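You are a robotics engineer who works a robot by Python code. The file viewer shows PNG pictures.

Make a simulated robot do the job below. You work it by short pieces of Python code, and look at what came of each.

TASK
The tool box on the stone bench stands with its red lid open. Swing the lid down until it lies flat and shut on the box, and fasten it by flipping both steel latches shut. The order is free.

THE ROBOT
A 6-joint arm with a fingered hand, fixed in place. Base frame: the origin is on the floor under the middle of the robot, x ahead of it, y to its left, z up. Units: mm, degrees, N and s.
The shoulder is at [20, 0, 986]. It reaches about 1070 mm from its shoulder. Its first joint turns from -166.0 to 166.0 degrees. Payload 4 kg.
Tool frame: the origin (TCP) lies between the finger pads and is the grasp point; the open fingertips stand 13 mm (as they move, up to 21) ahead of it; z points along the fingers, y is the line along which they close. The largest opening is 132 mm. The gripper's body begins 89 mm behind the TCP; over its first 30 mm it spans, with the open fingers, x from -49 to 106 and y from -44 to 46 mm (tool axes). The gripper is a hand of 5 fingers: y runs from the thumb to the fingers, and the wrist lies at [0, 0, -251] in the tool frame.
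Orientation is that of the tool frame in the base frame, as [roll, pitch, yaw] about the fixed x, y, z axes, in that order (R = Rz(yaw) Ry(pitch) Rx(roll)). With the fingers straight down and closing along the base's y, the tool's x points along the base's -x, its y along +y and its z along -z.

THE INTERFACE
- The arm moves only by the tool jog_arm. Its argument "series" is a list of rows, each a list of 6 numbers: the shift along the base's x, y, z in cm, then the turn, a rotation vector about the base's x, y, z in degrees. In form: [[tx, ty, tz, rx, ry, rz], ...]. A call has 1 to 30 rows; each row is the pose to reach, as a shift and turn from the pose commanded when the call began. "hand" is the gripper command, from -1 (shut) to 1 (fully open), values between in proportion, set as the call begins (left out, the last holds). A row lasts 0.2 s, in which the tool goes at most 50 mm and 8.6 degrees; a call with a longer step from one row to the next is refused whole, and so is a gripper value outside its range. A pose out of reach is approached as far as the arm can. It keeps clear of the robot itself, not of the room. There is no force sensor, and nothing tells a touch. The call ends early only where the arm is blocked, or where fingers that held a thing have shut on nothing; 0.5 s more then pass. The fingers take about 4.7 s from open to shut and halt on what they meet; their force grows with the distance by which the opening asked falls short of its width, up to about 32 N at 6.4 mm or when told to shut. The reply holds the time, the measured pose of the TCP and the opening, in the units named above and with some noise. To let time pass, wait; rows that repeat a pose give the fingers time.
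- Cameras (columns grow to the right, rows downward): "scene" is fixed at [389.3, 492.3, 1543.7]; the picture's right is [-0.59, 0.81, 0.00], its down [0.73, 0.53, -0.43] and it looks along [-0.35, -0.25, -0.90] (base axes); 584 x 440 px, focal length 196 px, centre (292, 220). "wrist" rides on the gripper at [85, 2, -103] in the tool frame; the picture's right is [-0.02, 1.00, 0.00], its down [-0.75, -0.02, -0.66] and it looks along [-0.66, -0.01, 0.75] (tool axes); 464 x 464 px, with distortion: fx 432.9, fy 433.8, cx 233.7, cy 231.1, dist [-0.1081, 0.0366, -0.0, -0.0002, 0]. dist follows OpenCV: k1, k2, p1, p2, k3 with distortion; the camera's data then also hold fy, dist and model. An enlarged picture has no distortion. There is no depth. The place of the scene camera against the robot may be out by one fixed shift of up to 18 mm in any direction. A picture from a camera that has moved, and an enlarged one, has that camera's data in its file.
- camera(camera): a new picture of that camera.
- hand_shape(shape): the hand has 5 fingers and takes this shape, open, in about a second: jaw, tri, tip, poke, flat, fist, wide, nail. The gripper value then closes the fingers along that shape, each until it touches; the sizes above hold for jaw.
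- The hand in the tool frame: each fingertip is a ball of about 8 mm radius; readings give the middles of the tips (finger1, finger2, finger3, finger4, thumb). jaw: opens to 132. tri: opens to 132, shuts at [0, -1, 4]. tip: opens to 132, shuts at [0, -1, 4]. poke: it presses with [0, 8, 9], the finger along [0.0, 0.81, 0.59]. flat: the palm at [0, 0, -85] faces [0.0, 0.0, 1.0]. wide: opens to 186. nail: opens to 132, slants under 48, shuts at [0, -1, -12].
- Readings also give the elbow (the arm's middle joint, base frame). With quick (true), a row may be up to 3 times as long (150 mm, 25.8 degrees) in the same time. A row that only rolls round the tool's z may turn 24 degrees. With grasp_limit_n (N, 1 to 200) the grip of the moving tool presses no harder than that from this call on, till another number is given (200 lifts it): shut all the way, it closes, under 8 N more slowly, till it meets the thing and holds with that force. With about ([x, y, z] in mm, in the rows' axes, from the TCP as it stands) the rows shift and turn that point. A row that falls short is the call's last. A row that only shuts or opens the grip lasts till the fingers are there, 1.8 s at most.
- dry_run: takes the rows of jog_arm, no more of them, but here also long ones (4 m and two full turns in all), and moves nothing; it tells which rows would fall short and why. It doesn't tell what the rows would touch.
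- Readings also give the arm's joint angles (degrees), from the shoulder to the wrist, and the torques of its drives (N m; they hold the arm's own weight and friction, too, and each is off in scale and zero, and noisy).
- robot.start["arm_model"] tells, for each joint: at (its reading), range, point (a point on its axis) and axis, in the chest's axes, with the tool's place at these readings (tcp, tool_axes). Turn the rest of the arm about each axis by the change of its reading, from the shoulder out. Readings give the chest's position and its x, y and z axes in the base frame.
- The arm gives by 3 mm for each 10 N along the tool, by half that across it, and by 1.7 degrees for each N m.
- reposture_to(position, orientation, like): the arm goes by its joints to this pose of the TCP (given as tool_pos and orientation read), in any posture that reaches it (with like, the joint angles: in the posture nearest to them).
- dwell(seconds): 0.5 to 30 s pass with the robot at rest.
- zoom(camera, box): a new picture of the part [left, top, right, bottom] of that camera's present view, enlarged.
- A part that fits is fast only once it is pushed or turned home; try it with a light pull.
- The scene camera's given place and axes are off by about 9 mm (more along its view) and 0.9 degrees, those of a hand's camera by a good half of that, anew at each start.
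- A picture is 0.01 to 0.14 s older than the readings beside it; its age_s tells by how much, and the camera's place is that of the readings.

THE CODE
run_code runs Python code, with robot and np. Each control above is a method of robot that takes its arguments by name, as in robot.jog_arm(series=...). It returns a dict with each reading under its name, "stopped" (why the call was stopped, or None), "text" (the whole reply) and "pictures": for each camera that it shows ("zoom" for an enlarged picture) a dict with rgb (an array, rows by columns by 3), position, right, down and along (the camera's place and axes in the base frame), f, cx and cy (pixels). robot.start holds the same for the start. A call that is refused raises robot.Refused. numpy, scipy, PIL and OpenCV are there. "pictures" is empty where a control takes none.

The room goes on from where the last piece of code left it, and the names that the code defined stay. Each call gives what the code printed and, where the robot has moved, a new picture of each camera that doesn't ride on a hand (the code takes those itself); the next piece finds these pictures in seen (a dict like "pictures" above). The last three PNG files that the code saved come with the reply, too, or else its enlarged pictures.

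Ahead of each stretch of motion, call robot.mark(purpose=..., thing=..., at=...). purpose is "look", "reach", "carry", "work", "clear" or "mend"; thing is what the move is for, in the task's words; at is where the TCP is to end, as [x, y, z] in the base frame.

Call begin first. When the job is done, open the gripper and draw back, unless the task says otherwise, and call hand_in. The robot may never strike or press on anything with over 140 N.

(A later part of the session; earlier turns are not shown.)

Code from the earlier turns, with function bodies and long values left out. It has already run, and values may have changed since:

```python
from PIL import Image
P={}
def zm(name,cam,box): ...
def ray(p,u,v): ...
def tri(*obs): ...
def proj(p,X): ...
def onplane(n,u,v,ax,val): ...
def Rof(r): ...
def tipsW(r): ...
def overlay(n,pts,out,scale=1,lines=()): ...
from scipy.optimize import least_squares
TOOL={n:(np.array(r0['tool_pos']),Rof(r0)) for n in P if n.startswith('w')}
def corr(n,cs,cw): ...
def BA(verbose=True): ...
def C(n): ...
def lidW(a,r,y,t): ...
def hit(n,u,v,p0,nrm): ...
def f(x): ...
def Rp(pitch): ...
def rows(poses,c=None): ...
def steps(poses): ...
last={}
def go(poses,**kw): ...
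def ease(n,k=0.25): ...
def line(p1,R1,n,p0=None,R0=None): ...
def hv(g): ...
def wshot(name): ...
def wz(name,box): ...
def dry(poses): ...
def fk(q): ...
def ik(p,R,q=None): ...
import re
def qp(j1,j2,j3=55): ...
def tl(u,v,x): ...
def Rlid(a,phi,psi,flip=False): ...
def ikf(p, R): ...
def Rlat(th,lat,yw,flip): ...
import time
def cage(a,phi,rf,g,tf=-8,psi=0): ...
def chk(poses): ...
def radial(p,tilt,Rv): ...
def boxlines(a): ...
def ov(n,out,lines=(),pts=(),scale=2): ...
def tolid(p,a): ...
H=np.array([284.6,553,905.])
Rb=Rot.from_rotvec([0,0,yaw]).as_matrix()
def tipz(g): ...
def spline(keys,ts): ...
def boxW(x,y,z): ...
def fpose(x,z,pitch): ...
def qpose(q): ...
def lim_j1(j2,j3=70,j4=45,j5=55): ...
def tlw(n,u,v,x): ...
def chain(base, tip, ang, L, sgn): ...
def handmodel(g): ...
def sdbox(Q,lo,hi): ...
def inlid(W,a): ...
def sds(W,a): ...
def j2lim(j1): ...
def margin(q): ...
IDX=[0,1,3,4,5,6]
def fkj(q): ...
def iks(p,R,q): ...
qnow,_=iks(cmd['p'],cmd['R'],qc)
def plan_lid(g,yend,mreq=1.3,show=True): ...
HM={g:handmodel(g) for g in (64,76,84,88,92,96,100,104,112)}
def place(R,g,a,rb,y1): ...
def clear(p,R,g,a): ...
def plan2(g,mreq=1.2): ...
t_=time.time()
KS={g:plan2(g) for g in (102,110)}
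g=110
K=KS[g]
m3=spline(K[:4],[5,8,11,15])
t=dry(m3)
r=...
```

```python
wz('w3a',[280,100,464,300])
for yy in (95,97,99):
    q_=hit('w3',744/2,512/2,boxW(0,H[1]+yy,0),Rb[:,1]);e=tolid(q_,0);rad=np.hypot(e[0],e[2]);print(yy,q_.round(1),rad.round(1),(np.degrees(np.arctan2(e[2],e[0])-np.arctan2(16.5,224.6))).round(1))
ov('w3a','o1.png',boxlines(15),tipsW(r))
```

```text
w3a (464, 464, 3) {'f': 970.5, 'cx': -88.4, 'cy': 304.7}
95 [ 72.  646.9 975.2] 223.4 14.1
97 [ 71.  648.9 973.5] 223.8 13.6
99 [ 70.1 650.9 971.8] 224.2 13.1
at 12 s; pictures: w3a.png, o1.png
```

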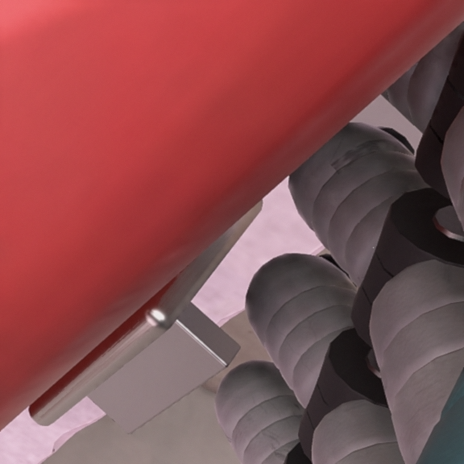

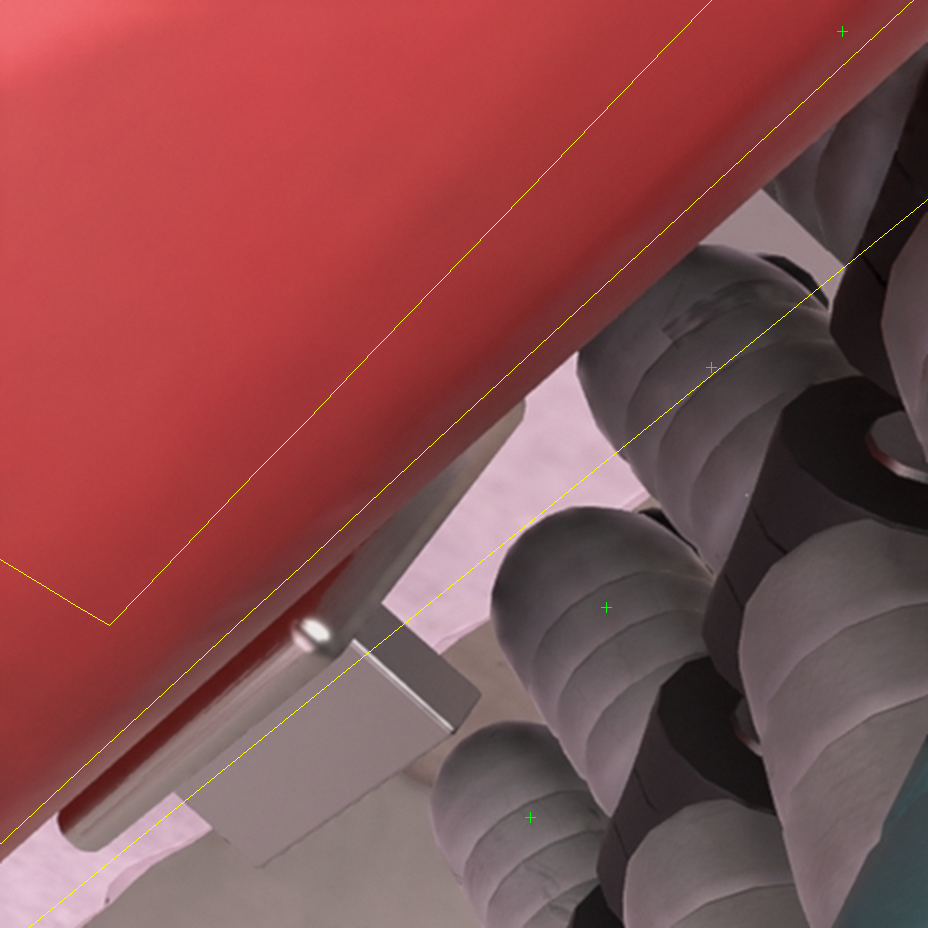

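```python
def f1pose(x,y,z,yw,lat,th):
    R=Rlat(th,lat,yw,True);return np.array([x,y,z])-R@[35,g/2+8,5],R
keys=[f1pose(78.3,612,929,21.5,-22,19),f1pose(75.5,615,917.3,22.5,-24,18.5),f1pose(70.5,616,913.3,23,-24.5,18),f1pose(64.5,616,908,23.5,-24.5,17)]
for (p,R),a in zip(keys,(8,5,2.5,0)):
    q,e=iks(p,R,qnow);print(q.round(1),{k:round(v,1) for k,v in clear(p,R,g,a).items()})
m4=spline(keys,[4,6,9,12]);t=dry(m4);print(steps(m4),t)
if t.startswith('every'):
    robot.mark(purpose='work',thing='red lid of the tool box',at=[round(float(v)) for v in m4[-1][0]])
    r=go(m4)
    wshot('w4');zm('s4','scene',[250,170,450,370]);print(tipsW(r));wz('w4a',[280,140,464,340])
    ov('w4','o1.png',boxlines(0),tipsW(r));ov('s4','o2.png',boxlines(0),tipsW(r))
```

```text
[ -91.3   29.5    0.    96.5   20.9   29.6 -128.6] {'top': 7.7, 'handle': 34.5, 'keep': 1.4, 'latch': 39.6, 'box': 15.7, 'wall': 4.0}
[ -91.2   29.6    0.    98.5   19.3   25.7 -128.1] {'top': 4.6, 'handle': 35.5, 'keep': 2.5, 'latch': 28.2, 'box': 4.0, 'wall': 3.9}
[ -91.4   29.8    0.    99.    18.7   24.8 -127.7] {'top': 5.8, 'handle': 37.6, 'keep': 4.4, 'latch': 24.3, 'box': 1.3, 'wall': 7.3}
[ -91.5   30.1    0.    99.3   17.7   24.5 -127.1] {'top': 4.7, 'handle': 38.8, 'keep': 6.1, 'latch': 19.5, 'box': 2.9, 'wall': 11.5}
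(np.float64(6.366923981063252), np.float64(1.257129409406877)) every row is in reach
time_s: 14.9
tool_pos: [98.0, 666.2, 947.0]
orientation: [-153.7, 14.0, -58.9]
finger_gap: 110.1
shape: jaw
fingertips: [[35.3, 61.7, 6.7], [11.6, 62.5, 3.9], [-12.4, 62.3, 6.4], [-35.6, 61.7, 5.8], [-0.5, -64.8, 3.1]]
joint angles: [-91.5, 30.1, 0.0, 99.2, 17.8, 24.4, -127.3]
joint torques: [-2.58, -26.41, -0.16, -10.08, 0.76, -0.25, 0.13]
elbow: [13.2, 264.2, 1358.2]
joints allow a turn about the tool's z of: [300.0, -40.0]
chest position: [-0.1, -1.4, 985.8]
chest axes: [[1.0, 0.0, 0.0], [0.0, 1.0, 0.0], [0.0, 0.0, 1.0]]
stopped None err [ 0.2 -0.  -0.9] [-0.08 -0.2   0.24]
s4 (440, 584, 3) {'f': 430.6, 'cx': 164.4, 'cy': 110.0}
[[ 66.70433694 616.74106254 906.10666339]
 [ 53.41912064 634.9739711  913.93188372]
 [ 42.22356256 656.02462269 917.64934885]
 [ 30.92933465 675.27396091 924.04179705]
 [151.90851719 691.9597173  972.28257777]]
w4a (464, 464, 3) {'f': 971.3, 'cx': -88.0, 'cy': 211.0}
at 15 s; pictures: scene, w4a.png, o1.png, o2.png
```

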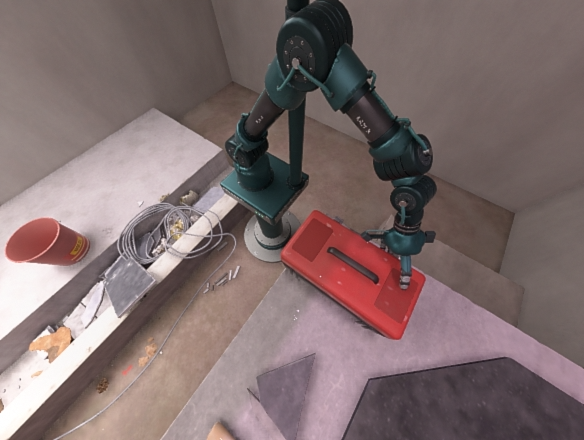

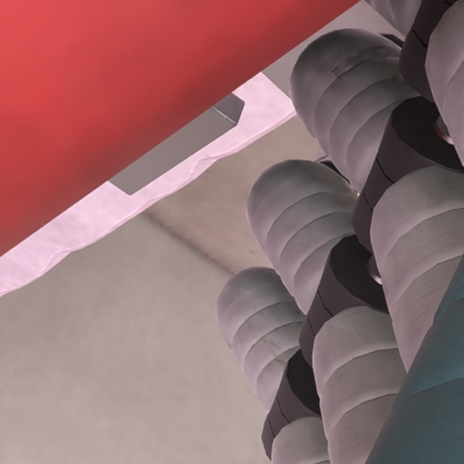

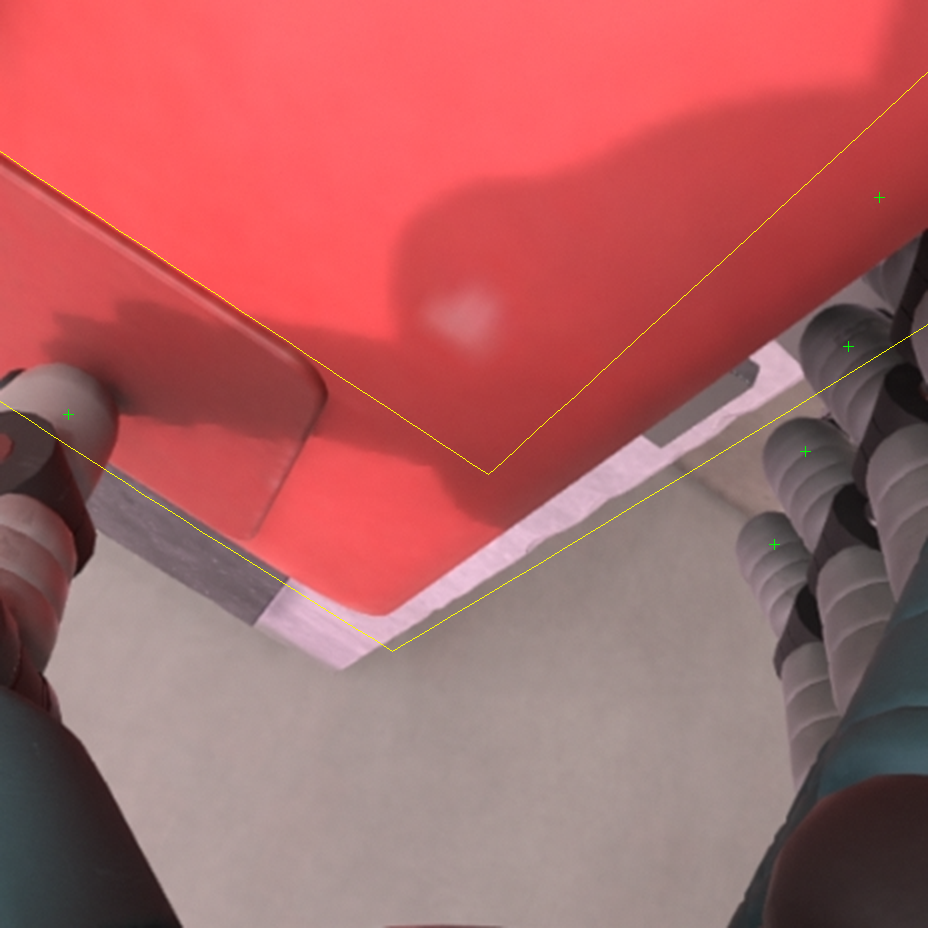

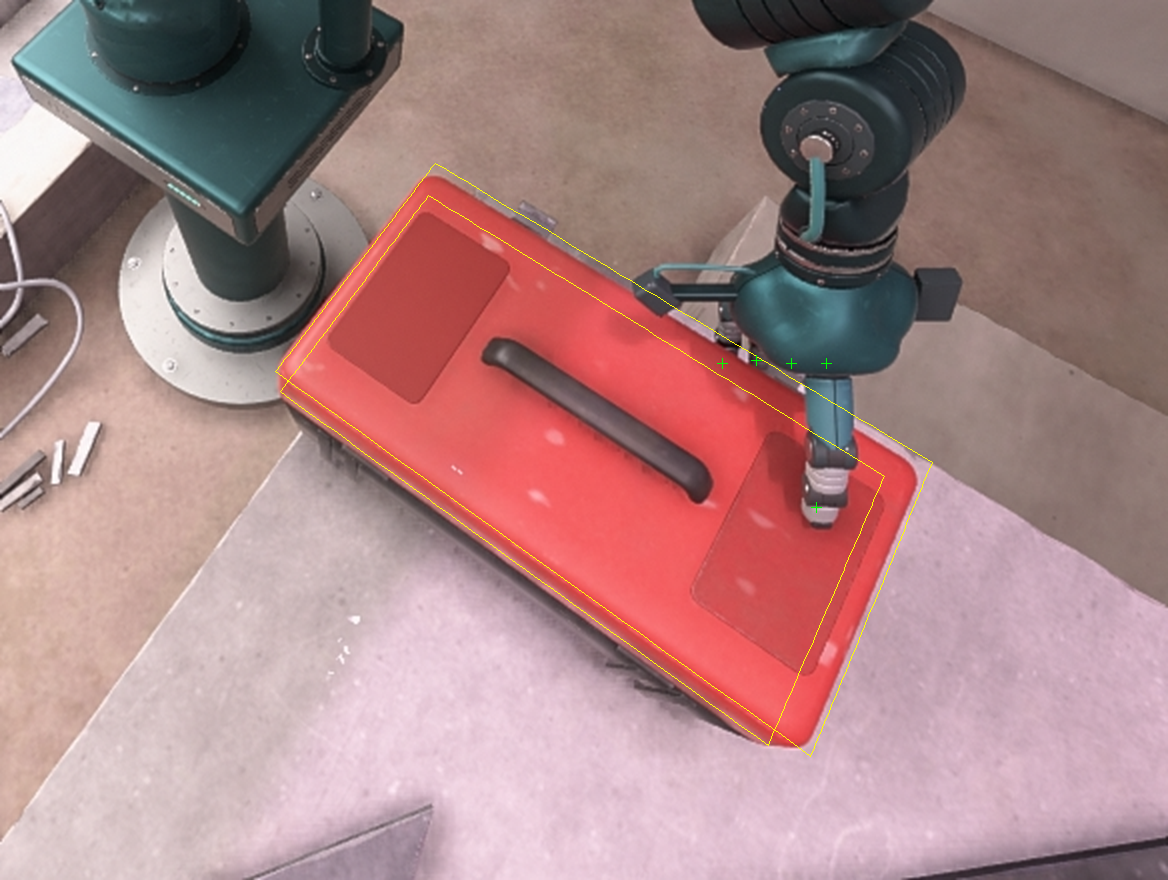

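```python
print(hit('w4a',236,125,boxW(0,H[1]+97,0),Rb[:,1]).round(1),hit('w4a',131,195,boxW(0,H[1]+125.5,0),Rb[:,1]).round(1))
for nm,u,v,y in [('lip top front',271,164,455.9),('lip bot front',287,92,455.9),('leg top front',306,291,454.6),('leg bottom',314,249,454.6),('lip top front',129,164,422.2),('lip bot front',151,92,422.2),('leg top front',173,292,423.5),('leg bottom',183,251,423.5)]:
    print(nm,hit('wa',u,v,np.array([0,y,0]),np.array([0,1,0])).round(1))
# depth from width alone
def bywidth(n,a,b,wd):
    o,d1=ray(C(n),*a);_,d2=ray(C(n),*b);k1=np.hypot(d1[0],d1[2]);k2=np.hypot(d2[0],d2[2]);t=wd/(d2[1]/k2-d1[1]/k1);return (o+t*(d1/k1+d2/k2)/2).round(1)
for n,L in (('wa',[((129,164),(271,164)),((151,92),(287,92))]),('wb',[((158,152),(301,152)),((152,80),(294,79))])):
    print(n,[bywidth(n,a,b,33.5) for a,b in L])
for n,L in (('wa',[((173,292),(306,291)),((183,251),(314,249))]),('wb',[((148,286),(286,285)),((146,241),(283,241)),((154,163),(294,163))])):
    print(n,[bywidth(n,a,b,33.5) for a,b in L])
zm('s4a','scene',[318,205,358,235])
Image.fromarray(P['wa']['rgb']).resize((1160,1160),Image.LANCZOS).save('o1.png')
Image.fromarray(P['sb']['rgb'][90:290,150:350]).resize((1000,1000),Image.LANCZOS).save('o2.png')
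```

```text
[ 59.8 648.8 919.7] [ 59.4 677.3 919. ]
lip top front [ 25.4 455.9 886.7]
lip bot front [ 19.8 455.9 863.7]
leg top front [ 69.3 454.6 879.6]
leg bottom [ 65.7 454.6 866.4]
lip top front [ 24.7 422.2 887.4]
lip bot front [ 20.  422.2 863. ]
leg top front [ 64.1 423.5 886.4]
leg bottom [ 60.9 423.5 873.5]
wa [array([ 20.8, 441.5, 893.2]), array([ 20.2, 438.9, 863. ])]
wb [array([ 26.8, 663.4, 883.5]), array([ 15.9, 662.4, 869.2])]
wa [array([ 64.5, 440. , 885.9]), array([ 61.4, 439.9, 872.5])]
wb [array([ 61.8, 662.2, 889.1]), array([ 56. , 662.1, 878.9]), array([ 35. , 663.3, 876. ])]
s4a (440, 584, 3) {'f': 2857.3, 'cx': -379.6, 'cy': 220.0}
at 15 s; pictures: s4a.png, o1.png, o2.png
```

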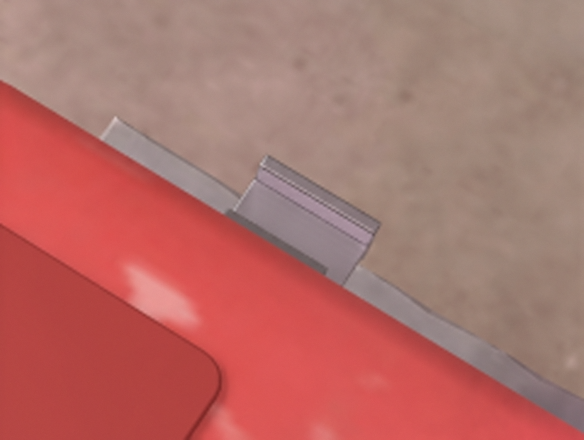

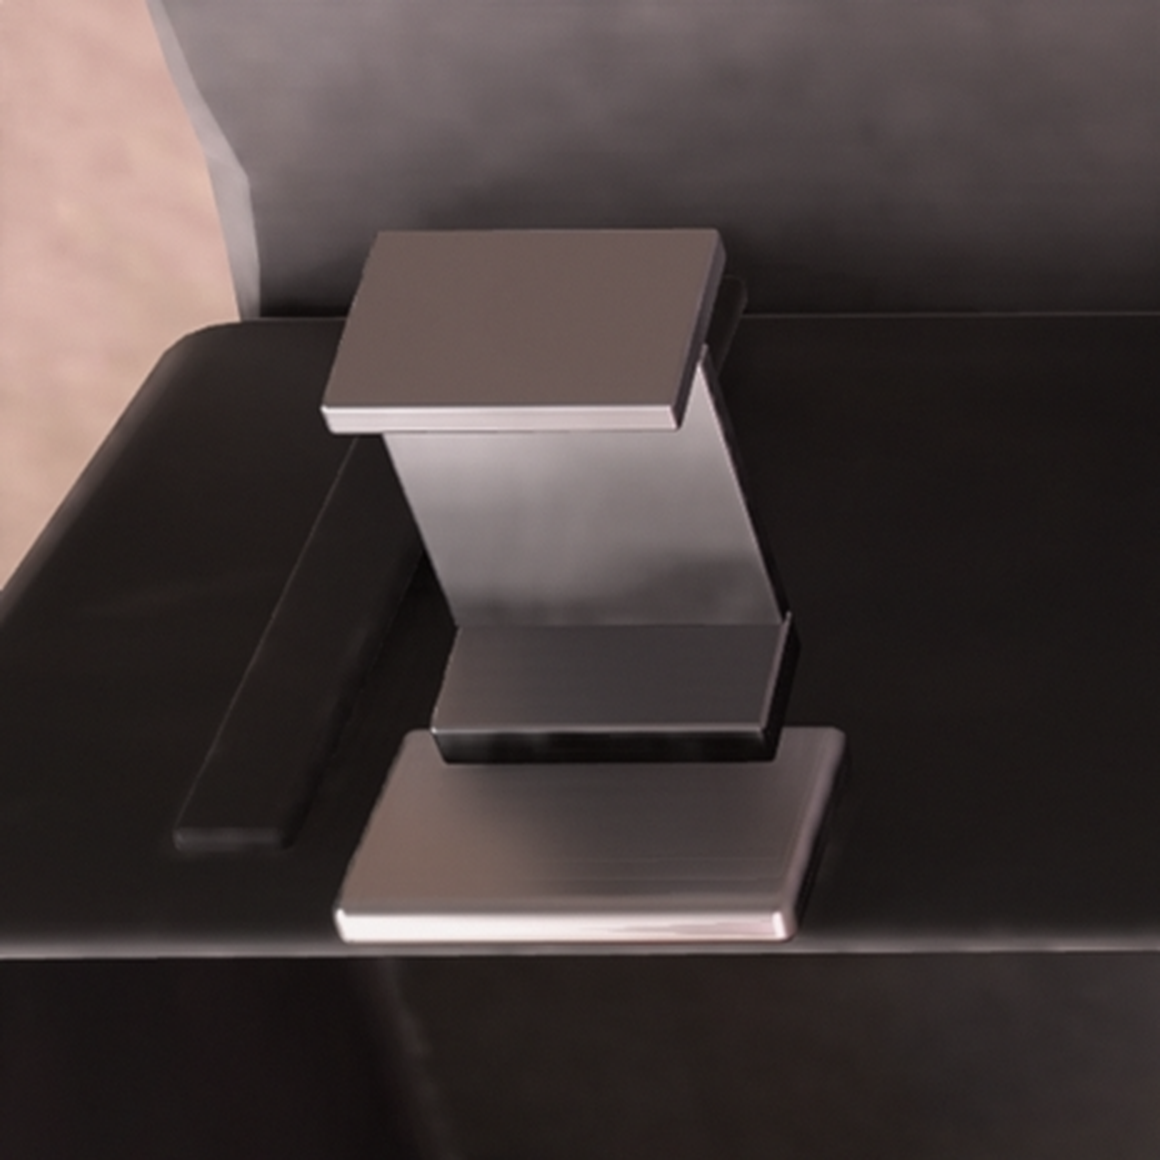

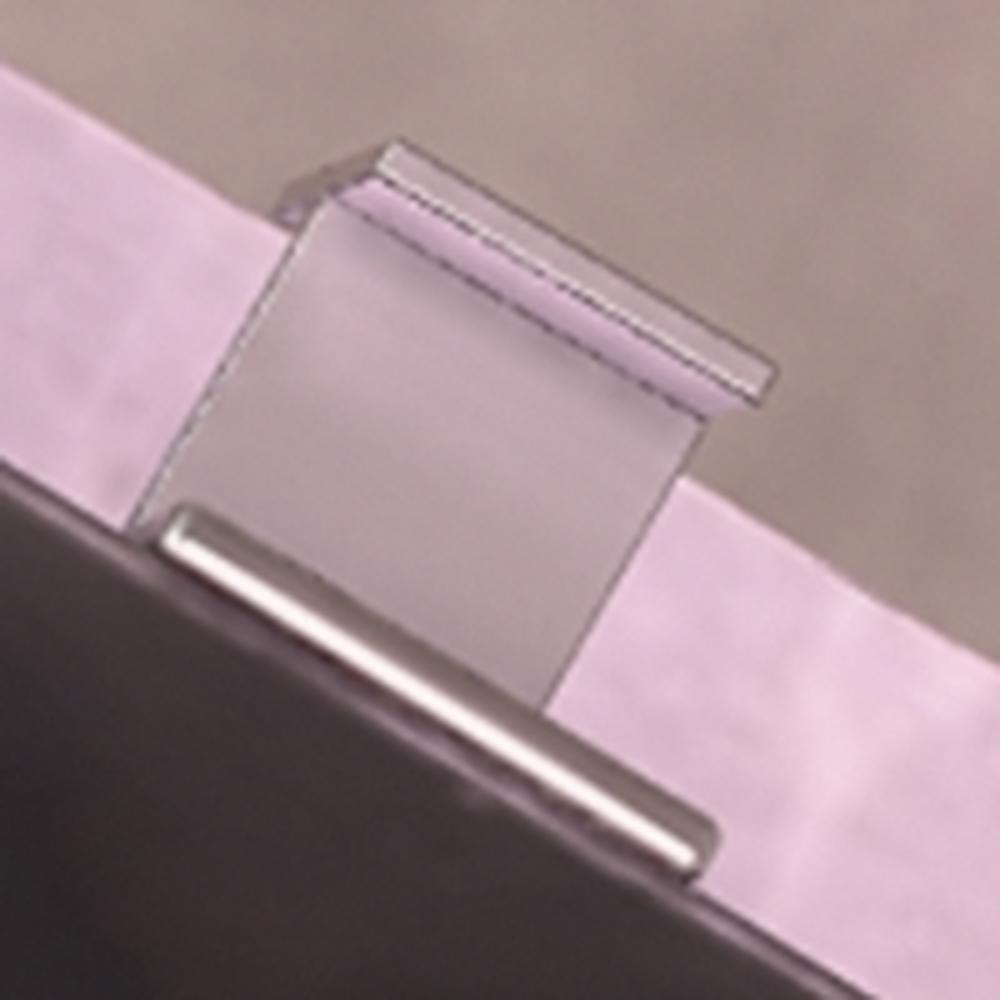

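```python
HM[0]=handmodel(0);HM[6]=handmodel(6)
O=np.array([68.7,881.3]);YLAT={'A':439.1,'B':663.0}
def latsd(W,which,beta):
    e=(W-boxW(O[0],YLAT[which],O[1]))@Rb;b=np.radians(beta)
    Q=np.stack([e@[-np.cos(b),0,-np.sin(b)],e[:,1],e@[-np.sin(b),0,np.cos(b)]],1)
    return np.minimum(sdbox(Q,[3.3,-16.8,41],[27.8,16.8,44]),sdbox(Q,[12.2,-15.6,-2],[15.2,15.6,42]))
def Qp(beta):
    b=np.radians(beta);z=np.interp(beta,[0,25,45,78],[41,41,44,44]);return O+27.8*np.array([-np.cos(b),-np.sin(b)])+z*np.array([-np.sin(b),np.cos(b)])
F4=np.array([-35,8,5.])
def envclear(p,R,g=0):
    S_,G_=HM[g] if g in HM else handmodel(g);D=sds(p+S_[:,:3]@R.T,0);c=np.min([D[n] for n in('wall','top','handle','keep','box','bench')],0)-S_[:,3];return float(c.min()),int(G_[c.argmin()])
S_,G_=HM[0]
for wh in 'BA':
  res=[]
  for yw in (-25,-30,-35,-40,-45,-50,-60):
    for lat in (-10,0,5,10,15,20,25,30):
      for th in (-6,-4,-2,0,2):
        R=Rlat(th,lat,yw,True);mm=99;cl=(99,0)
        for x,z in((7,880),(8,850),(26,847),(24,870),(47,910)):
            p=boxW(x,YLAT[wh]-4,z)-R@F4;q,e=iks(p,R,[-90,35,0,90,0,55,-50]);mm=min(mm,margin(q) if e<1 else -9);cl=min(cl,envclear(p,R))
        d=R@[0,-np.sin(np.radians(55)),np.cos(np.radians(55))];sl=np.degrees(np.arctan2(d[0],-d[2]))
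        if mm>1 and cl[0]>5 and q[5]<80:res.append((round(sl),'yw',yw,'lat',lat,'th',th,'cl',round(cl[0],1),cl[1],'m',round(float(mm),1),q[IDX].round(0).tolist()))
  print(wh,len(res))
  for x in sorted(res,reverse=True)[:12]:print('  ',*x)
```

```text
B 0
A 0
at 15 s; pictures: none, as the robot has not moved
```

```python
for wh,lats in (('B',(-10,0,10)),('A',(10,20,30,40))):
  for yw in (-30,-45,-60,-75,-90,30,45):
    for lat in lats:
      for th in (0,):
        R=Rlat(th,lat,yw,True);o=[]
        for x,z in((7,880),(8,850),(26,847),(24,870),(47,910)):
            p=boxW(x,YLAT[wh]-4,z)-R@(F4*[np.sign(-yw),1,1]);q,e=iks(p,R,[-90,35,0,90,0,55,-90-yw]);c=envclear(p,R);o.append('%5.1f/%d m%4.1f'%(c[0],c[1],margin(q)))
        print(wh,yw,lat,th,' | '.join(o),q[IDX].round(0))
```

```text
B -30 -10 0  29.2/7 m 1.1 |  18.9/7 m 1.3 |   0.9/7 m 3.1 |   9.7/7 m 2.9 |  -6.0/6 m 4.1 [-88.  32.  97.  -0.  41. -62.]
B -30 0 0  32.3/7 m 1.4 |  19.0/7 m 1.5 |   0.8/7 m 3.1 |  13.1/7 m 3.0 |  -5.6/6 m 5.1 [-89.  36.  87.   0.  57. -62.]
B -30 10 0  33.5/7 m 1.7 |  19.1/7 m 1.7 |   0.9/7 m 3.2 |  14.4/7 m 3.0 |  -3.2/6 m 4.9 [-89.  42.  76.   1.  72. -62.]
B -45 -10 0  33.8/7 m 0.3 |  24.8/8 m 0.4 |   6.9/8 m 2.2 |  14.0/7 m 2.0 |   6.1/3 m 4.1 [-89.  33.  96.  -0.  42. -46.]
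B -45 0 0  37.2/7 m 0.6 |  24.5/8 m 0.7 |   6.4/8 m 2.4 |  17.6/7 m 2.2 |   6.1/3 m 4.3 [-89.  37.  86.   0.  57. -46.]
B -45 10 0  38.0/8 m 1.0 |  23.3/8 m 1.0 |   5.1/8 m 2.5 |  18.9/8 m 2.3 |   6.1/3 m 4.2 [-89.  42.  75.   0.  73. -46.]
B -60 -10 0  38.9/8 m-0.4 |  21.5/8 m-0.3 |   3.5/8 m 1.5 |  19.8/8 m 1.3 |   6.1/3 m 3.6 [-90.  33.  95.  -0.  42. -30.]
B -60 0 0  39.0/8 m 0.0 |  21.5/8 m 0.1 |   3.6/8 m 1.7 |  20.0/8 m 1.5 |   6.1/3 m 3.6 [-90.  38.  85.   0.  58. -30.]
B -60 10 0  36.7/8 m 0.4 |  20.5/8 m 0.5 |   2.4/8 m 1.9 |  17.6/8 m 1.8 |   6.1/3 m 3.6 [-90.  43.  73.   0.  73. -30.]
B -75 -10 0  37.1/8 m-0.9 |  20.1/8 m-0.8 |   2.0/8 m 1.0 |  18.1/8 m 0.8 |   5.8/3 m 3.1 [-91.  34.  93.   0.  43. -15.]
B -75 0 0  38.3/8 m-0.4 |  20.5/8 m-0.3 |   2.6/8 m 1.3 |  19.4/8 m 1.1 |   6.0/3 m 3.1 [-90.  38.  83.   0.  59. -15.]
B -75 10 0  36.9/8 m 0.1 |  19.8/8 m 0.1 |   1.8/8 m 1.5 |  17.9/8 m 1.4 |   6.1/3 m 3.2 [-90.  44.  71.  -0.  74. -15.]
B -90 -10 0  36.8/8 m-1.1 |  20.7/8 m-1.0 |   2.6/8 m 0.7 |  17.8/8 m 0.5 |   3.6/3 m 2.8 [-91.  35.  91.   0.  44.   0.]
B -90 0 0  39.0/8 m-0.7 |  21.5/8 m-0.6 |   3.6/8 m 1.0 |  20.0/8 m 0.8 |   2.7/3 m 2.9 [-91.  40.  81.   0.  60.   0.]
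B -90 10 0  38.7/8 m-0.1 |  21.2/8 m-0.1 |   3.3/8 m 1.3 |  19.6/8 m 1.2 |   2.7/3 m 3.0 [-91.  46.  69.  -0.  75.   1.]
B 30 -10 0  24.0/8 m 1.4 |  11.3/8 m 1.5 |  -6.7/8 m 3.1 |   4.9/8 m 2.9 |  -3.2/6 m 5.0 [ -89.   39.   81.   -0.   50. -121.]
B 30 0 0  30.4/8 m 1.6 |  12.6/8 m 1.7 |  -5.3/8 m 3.1 |  11.7/8 m 3.0 |  -5.6/6 m 4.9 [ -89.   45.   70.    0.   65. -122.]
B 30 10 0  29.1/7 m 1.9 |  14.6/8 m 1.9 |  -2.2/8 m 3.2 |   9.5/7 m 3.1 |  -6.1/6 m 4.7 [ -89.   52.   56.    1.   81. -123.]
B 45 -10 0  18.1/8 m 0.6 |   1.3/8 m 0.7 | -16.8/8 m 2.3 |   0.0/8 m 2.1 |   6.1/0 m 4.3 [ -89.   39.   82.   -0.   49. -136.]
B 45 0 0  23.8/8 m 0.9 |   3.1/8 m 0.9 | -13.4/8 m 2.4 |   6.8/8 m 2.3 |   6.1/0 m 4.2 [ -89.   45.   71.    0.   65. -136.]
B 45 10 0  27.0/8 m 1.2 |   4.9/8 m 1.3 | -10.7/8 m 2.6 |  10.5/8 m 2.4 |   6.1/0 m 4.1 [ -90.   52.   58.    1.   81. -136.]
A -30 10 0  33.5/7 m-4.7 |  19.1/7 m-3.1 |   0.9/7 m-0.5 |  14.4/7 m-1.8 |  -3.2/6 m-3.1 [-88.  18. 120.   1.  52. -63.]
A -30 20 0  32.2/6 m-1.8 |  18.8/7 m-0.3 |   0.6/7 m 1.7 |  13.1/7 m 0.5 |  -1.2/6 m-0.7 [-88.  23. 113.   1.  64. -63.]
A -30 30 0  28.8/6 m 1.4 |  18.5/7 m 1.7 |   0.5/7 m 3.3 |   9.7/7 m 3.1 |   0.9/6 m 1.9 [-89.  28. 106.   3.  76. -64.]
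A -30 40 0  24.8/7 m 2.3 |  16.9/6 m 2.2 |  -1.0/6 m 3.3 |   5.1/7 m 3.2 |   1.7/6 m 4.2 [-89.  34. 100.   7.  87. -68.]
A -45 10 0  38.0/8 m-5.8 |  23.3/8 m-4.2 |   5.1/8 m-1.1 |  18.9/8 m-2.6 |   6.1/3 m-3.1 [-89.  18. 120.   0.  52. -47.]
A -45 20 0  33.0/8 m-2.7 |  22.5/8 m-1.3 |   4.5/8 m 1.4 |  13.4/8 m 0.0 |   6.1/3 m-0.6 [-89.  23. 113.   1.  64. -47.]
A -45 30 0  27.4/8 m 0.7 |  22.4/8 m 0.9 |   4.4/8 m 2.5 |   7.9/8 m 2.4 |   6.1/3 m 2.0 [-89.  28. 106.   1.  76. -47.]
A -45 40 0  23.6/8 m 1.8 |  22.4/8 m 1.6 |   4.4/8 m 2.8 |   6.4/8 m 2.7 |   6.1/3 m 3.9 [-90.  34.  99.   4.  87. -49.]
A -60 10 0  36.7/8 m-5.7 |  20.5/8 m-4.2 |   2.4/8 m-2.0 |  17.6/8 m-3.4 |   6.1/3 m-2.9 [-90.  19. 119.   0.  52. -31.]
A -60 20 0  32.1/8 m-3.3 |  19.5/8 m-1.8 |   1.4/8 m 0.7 |  12.8/8 m-0.6 |   6.1/3 m-0.4 [-90.  24. 112.   0.  64. -31.]
A -60 30 0  26.3/8 m 0.3 |  19.3/8 m 0.3 |   1.3/8 m 1.9 |   6.6/8 m 1.7 |   6.1/3 m 2.2 [-90.  29. 105.   0.  76. -31.]
A -60 40 0  21.4/8 m 1.5 |  19.2/8 m 1.2 |   1.2/8 m 2.3 |   3.2/8 m 2.3 |   6.1/3 m 3.7 [-90.  35.  99.   1.  87. -31.]
A -75 10 0  36.9/8 m-5.3 |  19.8/8 m-3.8 |   1.8/8 m-2.4 |  17.9/8 m-3.8 |   6.1/3 m-2.6 [-90.  20. 118.  -0.  53. -15.]
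A -75 20 0  33.1/8 m-2.9 |  18.7/8 m-1.5 |   0.4/8 m 0.5 |  14.0/8 m-0.8 |   6.1/3 m-0.1 [-90.  25. 111.  -0.  65. -15.]
A -75 30 0  27.6/8 m-0.1 |  18.2/8 m-0.1 |   0.2/8 m 1.4 |   7.9/8 m 1.3 |   6.1/3 m 2.6 [-90.  30. 104.  -1.  76. -14.]
A -75 40 0  21.9/8 m 1.2 |  18.2/8 m 0.8 |   0.2/8 m 2.0 |   2.7/8 m 2.0 |   6.1/3 m 3.5 [-90.  36.  98.  -2.  87. -13.]
A -90 10 0  38.7/8 m-4.8 |  21.2/8 m-3.4 |   3.3/8 m-2.4 |  19.6/8 m-3.8 |   2.6/3 m-2.2 [-91.  21. 116.  -0.  53.   1.]
A -90 20 0  35.8/8 m-2.3 |  20.2/8 m-1.1 |   1.9/8 m 0.6 |  16.7/8 m-0.7 |   2.7/3 m 0.4 [-91.  26. 109.  -1.  65.   1.]
A -90 30 0  30.8/8 m-0.3 |  19.3/8 m-0.4 |   1.3/8 m 1.2 |  11.4/8 m 1.1 |   3.7/3 m 3.0 [-91.  31. 103.  -1.  76.   1.]
A -90 40 0  25.0/8 m 1.0 |  19.2/8 m 0.7 |   1.2/8 m 1.8 |   5.3/8 m 1.8 |   5.2/5 m 3.3 [-90.  37.  96.  -3.  87.   3.]
A 30 10 0  29.1/7 m-0.6 |  14.6/8 m 0.9 |  -2.2/8 m 2.9 |   9.5/7 m 1.9 |  -6.1/6 m 0.7 [ -88.   25.  110.    1.   55. -122.]
A 30 20 0  24.6/7 m 1.4 |  15.5/8 m 1.5 |  -0.9/8 m 3.2 |   4.9/7 m 3.0 |  -6.1/6 m 3.4 [ -88.   31.  103.    1.   66. -123.]
A 30 30 0  20.6/7 m 1.8 |  14.7/8 m 1.8 |  -2.1/8 m 3.3 |   2.5/7 m 3.1 |  -6.1/6 m 4.8 [ -89.   36.   96.    3.   77. -124.]
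A 30 40 0  19.4/7 m 2.4 |  12.5/8 m 2.3 |  -5.2/8 m 3.3 |   2.4/7 m 3.3 |  -6.1/6 m 4.1 [ -89.   42.   90.    8.   87. -128.]
A 45 10 0  27.0/8 m-2.0 |   4.9/8 m-0.6 | -10.7/8 m 2.1 |  10.5/8 m 0.8 |   6.1/0 m 0.3 [ -89.   25.  110.    0.   55. -136.]
A 45 20 0  27.3/8 m 0.6 |   5.0/8 m 0.7 | -10.5/8 m 2.4 |   9.9/7 m 2.2 |   6.1/0 m 3.0 [ -89.   30.  103.    1.   66. -137.]
A 45 30 0  24.5/8 m 1.1 |   3.3/8 m 1.1 | -12.7/8 m 2.6 |   7.7/8 m 2.4 |   6.1/0 m 4.2 [ -89.   36.   97.    1.   77. -137.]
A 45 40 0  19.1/8 m 2.0 |   1.0/8 m 1.8 | -17.2/8 m 2.8 |   1.4/8 m 2.8 |   0.1/7 m 3.9 [ -90.   42.   91.    4.   87. -139.]
at 15 s; pictures: none, as the robot has not moved
```

```python
def lpose(wh,x,z,th,lat=None,yw=-43,dy=-3):
    lat={'A':32,'B':6}[wh] if lat is None else lat
    R=Rlat(th,lat,yw,True);return boxW(x,YLAT[wh]+dy,z)-R@F4,R
def simul(poses,gf=lambda t:0,betas=(78,78),q=None):
    q=np.array(last['r']['joint angles']) if q is None else q
    for i,(p,R) in enumerate(poses):
        q,e=iks(p,R,q);o=[]
        for dt in (-0.3,0.5):
            gg=float(gf((i+1)*0.2+dt));c=envclear(p,R,gg);S_,G_=handmodel(gg);W=p+S_[:,:3]@R.T
            o.append('g%3.0f %5.1f/%d lat %5.1f'%(gg,c[0],c[1],min((latsd(W,w_,b)-S_[:,3]).min() for w_,b in zip('AB',betas))))
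        print(i+1,p.round(0),q[IDX].round(1),'m%.1f'%margin(q),'ERR' if e>1 else '',' | '.join(o))
keys=[(np.array([84,662,966.]),Rlat(12,-18,12,True)),(np.array([55,652,976.]),Rlat(5,-8,-10,True)),(np.array([18,638,966.]),Rlat(0,2,-33,True)),lpose('B',8,925,-2)]
m5=spline(keys,[5,10,15,20])
simul(m5,lambda t:np.clip(110-28*t,0,110));print(steps(m5),dry(m5))
```

```text
1 [ 97. 666. 949.] [ -91.5   30.    98.8   17.6   25.4 -126.4] m1.9  g110   4.4/0 lat  28.9 | g 90  -3.8/0 lat  36.0
2 [ 95. 665. 953.] [ -91.3   30.    97.6   17.1   27.9 -124.4] m2.0  g107   6.8/4 lat  33.4 | g 85  -1.4/0 lat  41.3
3 [ 92. 664. 958.] [ -91.1   30.    96.    16.4   31.2 -121.5] m2.3  g102   8.1/4 lat  38.7 | g 79   2.7/0 lat  46.3
4 [ 88. 663. 962.] [ -90.9   30.1   94.2   15.6   34.7 -118.1] m2.6  g 96   9.2/4 lat  44.8 | g 74   5.8/4 lat  51.4
5 [ 84. 662. 966.] [ -90.7   30.3   92.5   14.8   38.  -114.6] m2.7  g 90   9.6/4 lat  50.3 | g 68   6.6/4 lat  55.8
6 [ 80. 661. 969.] [ -90.6   30.6   90.9   14.    41.2 -110.6] m2.9  g 85   9.3/4 lat  54.9 | g 62   6.8/4 lat  59.4
7 [ 74. 659. 971.] [ -90.3   31.    89.    12.8   44.9 -105.6] m3.2  g 79   9.0/4 lat  58.8 | g 57   7.0/4 lat  62.4
8 [ 68. 657. 974.] [-90.1  31.5  87.1  11.4  48.5 -99.9] m3.4  g 74   8.6/4 lat  63.3 | g 51   7.1/4 lat  65.7
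9 [ 62. 654. 975.] [-90.   32.1  85.3   9.9  52.  -93.9] m3.6  g 68   8.1/4 lat  67.8 | g 46   7.1/4 lat  68.9
10 [ 55. 652. 976.] [-90.   32.8  83.7   8.7  55.2 -88.2] m3.6  g 62   7.2/4 lat  71.4 | g 40   6.5/4 lat  71.5
11 [ 48. 649. 975.] [-90.1  33.5  82.1   7.6  58.3 -82.3] m3.5  g 57   5.7/4 lat  73.3 | g 34   5.6/4 lat  72.6
12 [ 40. 647. 974.] [-90.1  34.4  80.5   6.1  61.4 -75.7] m3.5  g 51   4.1/4 lat  74.0 | g 29   9.7/4 lat  72.5
13 [ 33. 643. 972.] [-90.1  35.3  79.1   4.1  64.2 -68.9] m3.5  g 46   8.9/4 lat  72.4 | g 23  16.7/4 lat  71.4
14 [ 25. 641. 969.] [-90.1  36.1  78.    1.8  66.4 -62.3] m3.5  g 40  16.5/4 lat  68.5 | g 18  22.2/4 lat  68.2
15 [ 18. 638. 966.] [-90.2  36.7  77.4  -0.   67.9 -57.1] m3.4  g 34  23.9/4 lat  64.5 | g 12  26.6/4 lat  64.2
16 [ 11. 635. 961.] [-90.4  37.3  77.2  -1.5  68.6 -52.7] m3.2  g 29  27.5/4 lat  58.8 | g  6  31.7/4 lat  58.2
17 [  4. 633. 952.] [-90.7  38.   77.4  -3.   68.9 -48.4] m2.9  g 23  33.2/4 lat  50.8 | g  1  38.3/3 lat  49.6
18 [ -3. 630. 944.] [-90.9  38.6  77.7  -4.4  68.8 -44.6] m2.7  g 18  38.7/6 lat  42.8 | g  0  39.5/3 lat  41.2
19 [ -8. 629. 937.] [-91.1  39.1  78.   -5.4  68.6 -42. ] m2.5  g 12  43.0/6 lat  36.8 | g  0  42.1/3 lat  35.3
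20 [-10. 628. 934.] [-91.1  39.3  78.1  -5.7  68.4 -41. ] m2.5  g  6  45.7/6 lat  34.0 | g  0  43.4/3 lat  33.1
(np.float64(11.424615570584049), np.float64(5.836437679000897)) every row is in reach
at 15 s; pictures: scene
```

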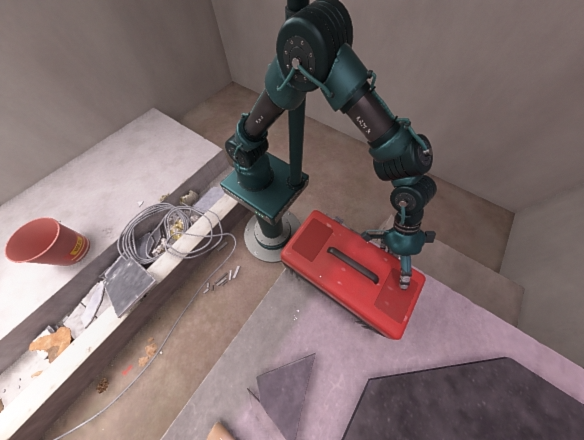

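```python
keys=[(np.array([85,664,959.]),Rlat(13.5,-22,19,True)),(np.array([72,660,973.]),Rlat(9.5,-16,8,True)),(np.array([48,651,981.]),Rlat(4,-7,-13,True)),(np.array([16,638,966.]),Rlat(0,2,-33,True)),lpose('B',8,915,-2)]
m5=spline(keys,[2,5,10,15,21])
simul(m5,lambda t:np.clip(110-28*t,0,110));t=dry(m5);print(steps(m5),t)
if t.startswith('every'):
    robot.mark(purpose='reach',thing='far steel latch',at=[round(float(v)) for v in lpose('B',22,849,-2)[0]])
    r=go(m5,hand=-1,grasp_limit_n=200)
    wshot('w5');zm('s5','scene',[300,170,460,300]);print(tipsW(r))
    def latlines(wh,beta):
        b=np.radians(beta);f=lambda xi,y,ze:boxW(O[0]-xi*np.cos(b)-ze*np.sin(b),YLAT[wh]+y,O[1]-xi*np.sin(b)+ze*np.cos(b))
        return [np.array([f(3.3,-16.8,44),f(27.8,-16.8,44),f(27.8,16.8,44),f(3.3,16.8,44),f(3.3,-16.8,44)]),np.array([f(15.2,-15.6,41),f(15.2,-15.6,-2),f(0,-15.6,-2)])]
    ov('w5','o1.png',boxlines(0)+latlines('B',78),tipsW(r));ov('s5','o2.png',latlines('A',78)+latlines('B',78),tipsW(r))
```

```text
1 [ 93. 665. 952.] [ -91.4   29.8   98.3   16.7   26.8 -125. ] m1.9  g110   6.9/4 lat  30.9 | g 90   2.0/0 lat  37.7
2 [ 85. 664. 959.] [ -91.2   29.5   96.5   15.1   30.7 -121.2] m2.1  g107   9.6/4 lat  37.0 | g 85   5.8/4 lat  43.0
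3 [ 80. 663. 964.] [ -91.    29.6   94.6   14.2   34.5 -117.5] m2.3  g102  11.1/4 lat  44.6 | g 79   7.8/4 lat  49.5
4 [ 76. 661. 969.] [ -90.8   29.9   92.4   13.4   38.6 -113.3] m2.5  g 96  12.5/4 lat  52.5 | g 74   9.8/4 lat  56.4
5 [ 72. 660. 973.] [ -90.6   30.3   90.4   12.7   42.5 -109. ] m2.7  g 90  13.0/4 lat  58.0 | g 68  10.7/4 lat  61.0
6 [ 67. 658. 975.] [ -90.5   30.8   88.6   11.8   45.8 -104.3] m3.0  g 85  12.7/4 lat  62.6 | g 62  10.8/4 lat  64.6
7 [ 63. 657. 978.] [-90.3  31.3  86.9  10.7  49.  -99.4] m3.3  g 79  12.5/4 lat  67.4 | g 57  11.1/4 lat  68.4
8 [ 58. 655. 979.] [-90.1  31.7  85.4   9.5  51.9 -94.2] m3.5  g 74  12.2/4 lat  71.8 | g 51  11.2/4 lat  72.1
9 [ 53. 653. 981.] [-90.   32.3  83.9   8.3  54.8 -89. ] m3.6  g 68  11.9/4 lat  75.8 | g 46  11.2/4 lat  75.4
10 [ 48. 651. 981.] [-90.   32.9  82.4   7.4  57.4 -84. ] m3.6  g 62  11.3/4 lat  79.0 | g 40  10.9/4 lat  78.0
11 [ 42. 649. 980.] [-90.2  33.6  81.    6.5  60.1 -78.8] m3.4  g 57   9.8/4 lat  79.8 | g 34  11.9/4 lat  78.3
12 [ 35. 646. 978.] [-90.2  34.5  79.7   5.2  62.8 -73. ] m3.4  g 51   9.5/4 lat  78.8 | g 29  16.1/4 lat  77.2
13 [ 28. 643. 974.] [-90.3  35.3  78.6   3.4  65.  -67. ] m3.3  g 46  13.8/4 lat  75.2 | g 23  21.7/4 lat  74.2
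14 [ 22. 640. 970.] [-90.3  36.1  77.8   1.5  66.8 -61.4] m3.3  g 40  20.0/4 lat  69.9 | g 18  25.4/4 lat  69.2
15 [ 16. 638. 966.] [-90.4  36.7  77.4  -0.   67.9 -56.9] m3.2  g 34  25.3/4 lat  64.8 | g 12  28.2/4 lat  64.2
16 [ 10. 636. 960.] [-90.5  37.3  77.4  -1.3  68.3 -53.3] m3.1  g 29  27.5/4 lat  58.4 | g  6  31.8/4 lat  57.6
17 [  5. 634. 951.] [-90.7  37.9  77.6  -2.5  68.4 -49.6] m2.9  g 23  31.5/4 lat  49.8 | g  1  36.7/6 lat  48.6
18 [ -1. 632. 942.] [-90.9  38.6  78.   -3.7  68.1 -46.4] m2.7  g 18  35.5/6 lat  40.7 | g  0  37.3/3 lat  39.2
19 [ -6. 630. 933.] [-91.   39.2  78.4  -4.6  67.7 -43.7] m2.6  g 12  39.1/6 lat  32.8 | g  0  39.7/3 lat  31.3
20 [ -9. 629. 926.] [-91.1  39.6  78.7  -5.2  67.4 -41.9] m2.5  g  6  42.1/6 lat  27.1 | g  0  42.3/3 lat  26.1
21 [-10. 628. 924.] [-91.2  39.8  78.8  -5.5  67.2 -41.3] m2.4  g  1  43.6/3 lat  24.4 | g  0  43.3/3 lat  24.3
(np.float64(11.268167500352408), np.float64(5.101309026253921)) every row is in reach
time_s: 19.6
tool_pos: [-10.3, 627.8, 922.7]
orientation: [-177.5, -5.7, -132.5]
finger_gap: 1.0
shape: jaw
fingertips: [[34.1, 4.3, 5.4], [12.2, 3.9, 5.3], [-11.8, 3.6, 5.3], [-34.7, 3.5, 5.0], [0.1, -14.9, 3.3]]
joint angles: [-91.3, 39.7, 0.0, 79.1, -5.3, 67.0, -41.6]
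joint torques: [-0.94, -30.93, 0.47, -9.48, 0.1, 0.37, 0.2]
elbow: [12.7, 320.4, 1309.8]
joints allow a turn about the tool's z of: [210.0, -130.0]
chest position: [-0.1, -1.4, 985.8]
chest axes: [[1.0, 0.0, 0.0], [0.0, 1.0, 0.0], [0.0, 0.0, 1.0]]
stopped None err [-0.2 -0.3 -1.1] [0.12 0.03 0.22]
s5 (440, 584, 3) {'f': 662.4, 'cx': -5.8, 'cy': 169.2}
[[-36.59190908 605.11751308 920.53198161]
 [-21.5703499  620.92561343 918.47365142]
 [ -5.21450399 638.33125359 916.10299854]
 [ 10.26442945 655.09503686 914.1311492 ]
 [  0.53627071 617.37885181 920.07608928]]
at 20 s; pictures: scene, s5.png, o1.png, o2.png
```

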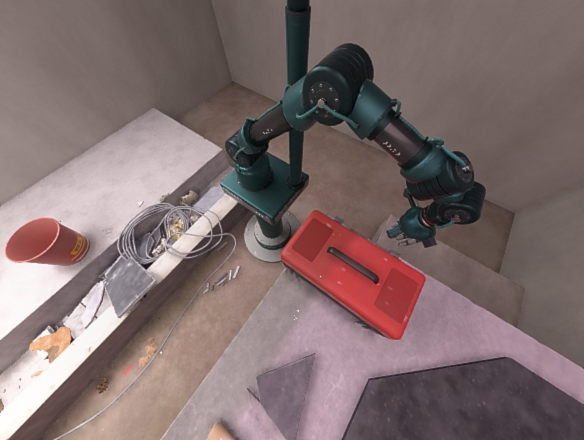

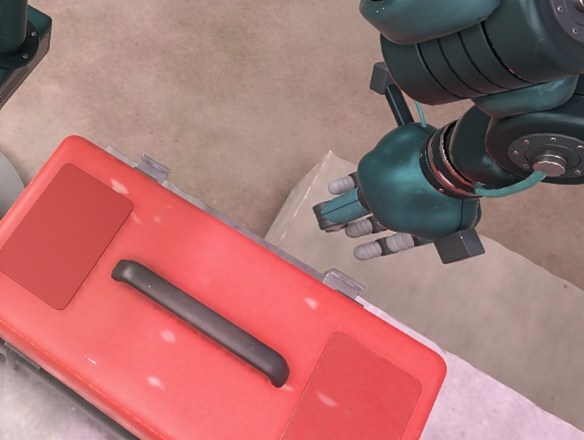

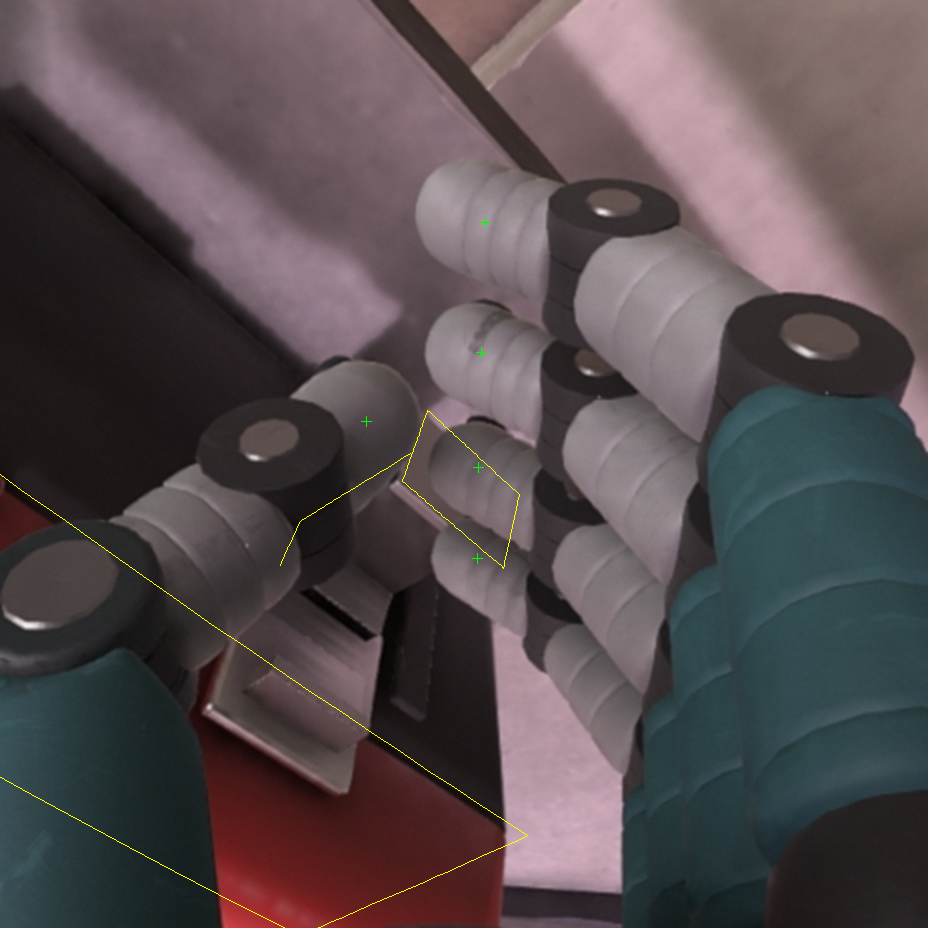

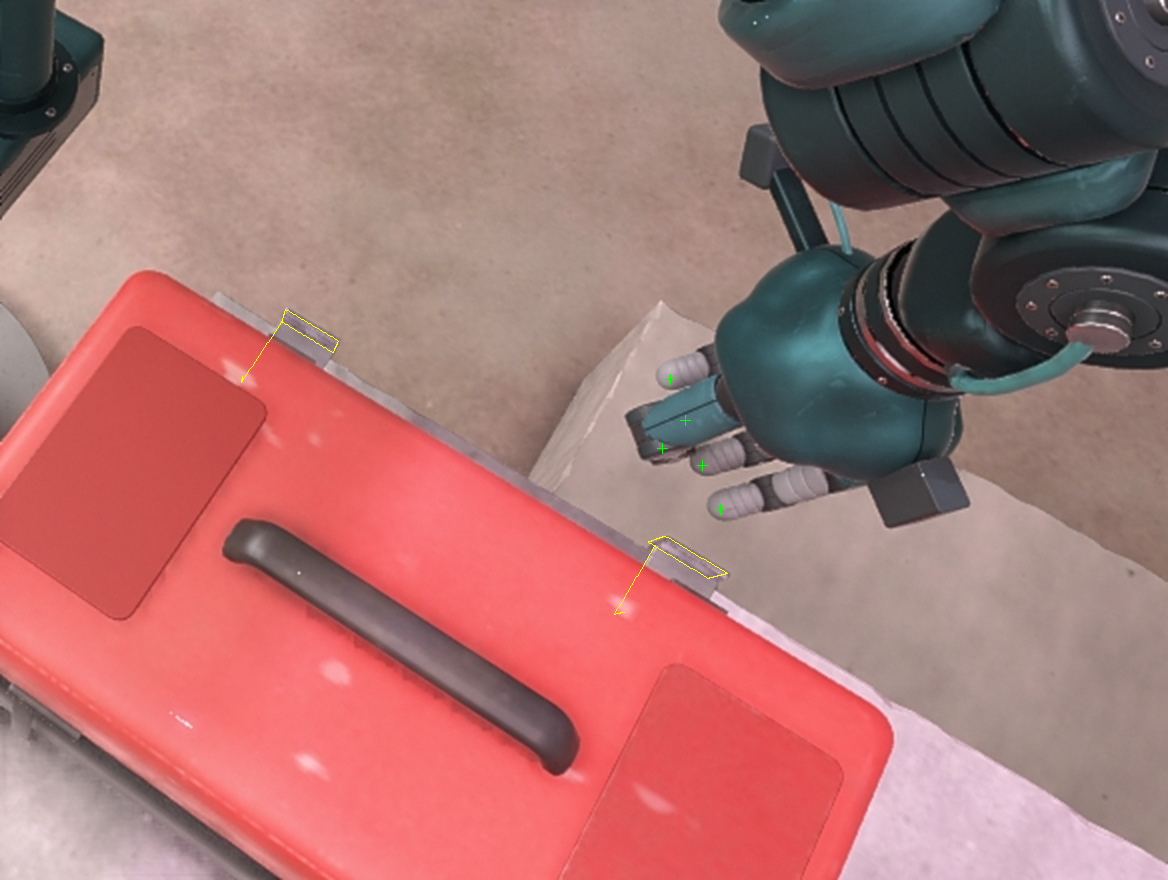

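```python
wz('w5a',[95,215,275,405])
im=P['w5a']['rgb'].astype(float);Image.fromarray((255*(im/255)**0.6).astype('uint8')).resize((1160,1160),Image.LANCZOS).save('o1.png')
print('f1 J3',tlw('w5',613/2,203/2,44.5),'J2',tlw('w5',820/2,335/2,45.5),'th J3',tlw('w5',269/2,438/2,10),'J2',tlw('w5',58/2,583/2,11))
print('tips',tlw('w5',476/2,214/2,35),tlw('w5',470/2,562/2,-35),tlw('w5',364/2,415/2,0))
t,R=TOOL['w5'];print([(R.T@(hit('s5',u/2,v/2,t+R[:,1]*y,R[:,1])-t)).round(0) for u,v,y in((886,527,-10),(940,512,-10),(970,503,10))])
```

```text
w5a (464, 464, 3) {'f': 1032.2, 'cx': 351.7, 'cy': 38.7}
f1 J3 [ 44.5  19.2 -11.3] J2 [ 45.5  34.3 -41.7] th J3 [ 10.  -26.6 -13. ] J2 [ 11.  -47.3 -41.3]
tips [35.   3.1  6. ] [-35.    2.1   4.2] [ -0.  -15.4   5. ]
[array([ -68.,  -10., -112.]), array([ -69.,  -10., -141.]), array([ -67.,   10., -134.])]
at 20 s; pictures: w5a.png, o1.png
```

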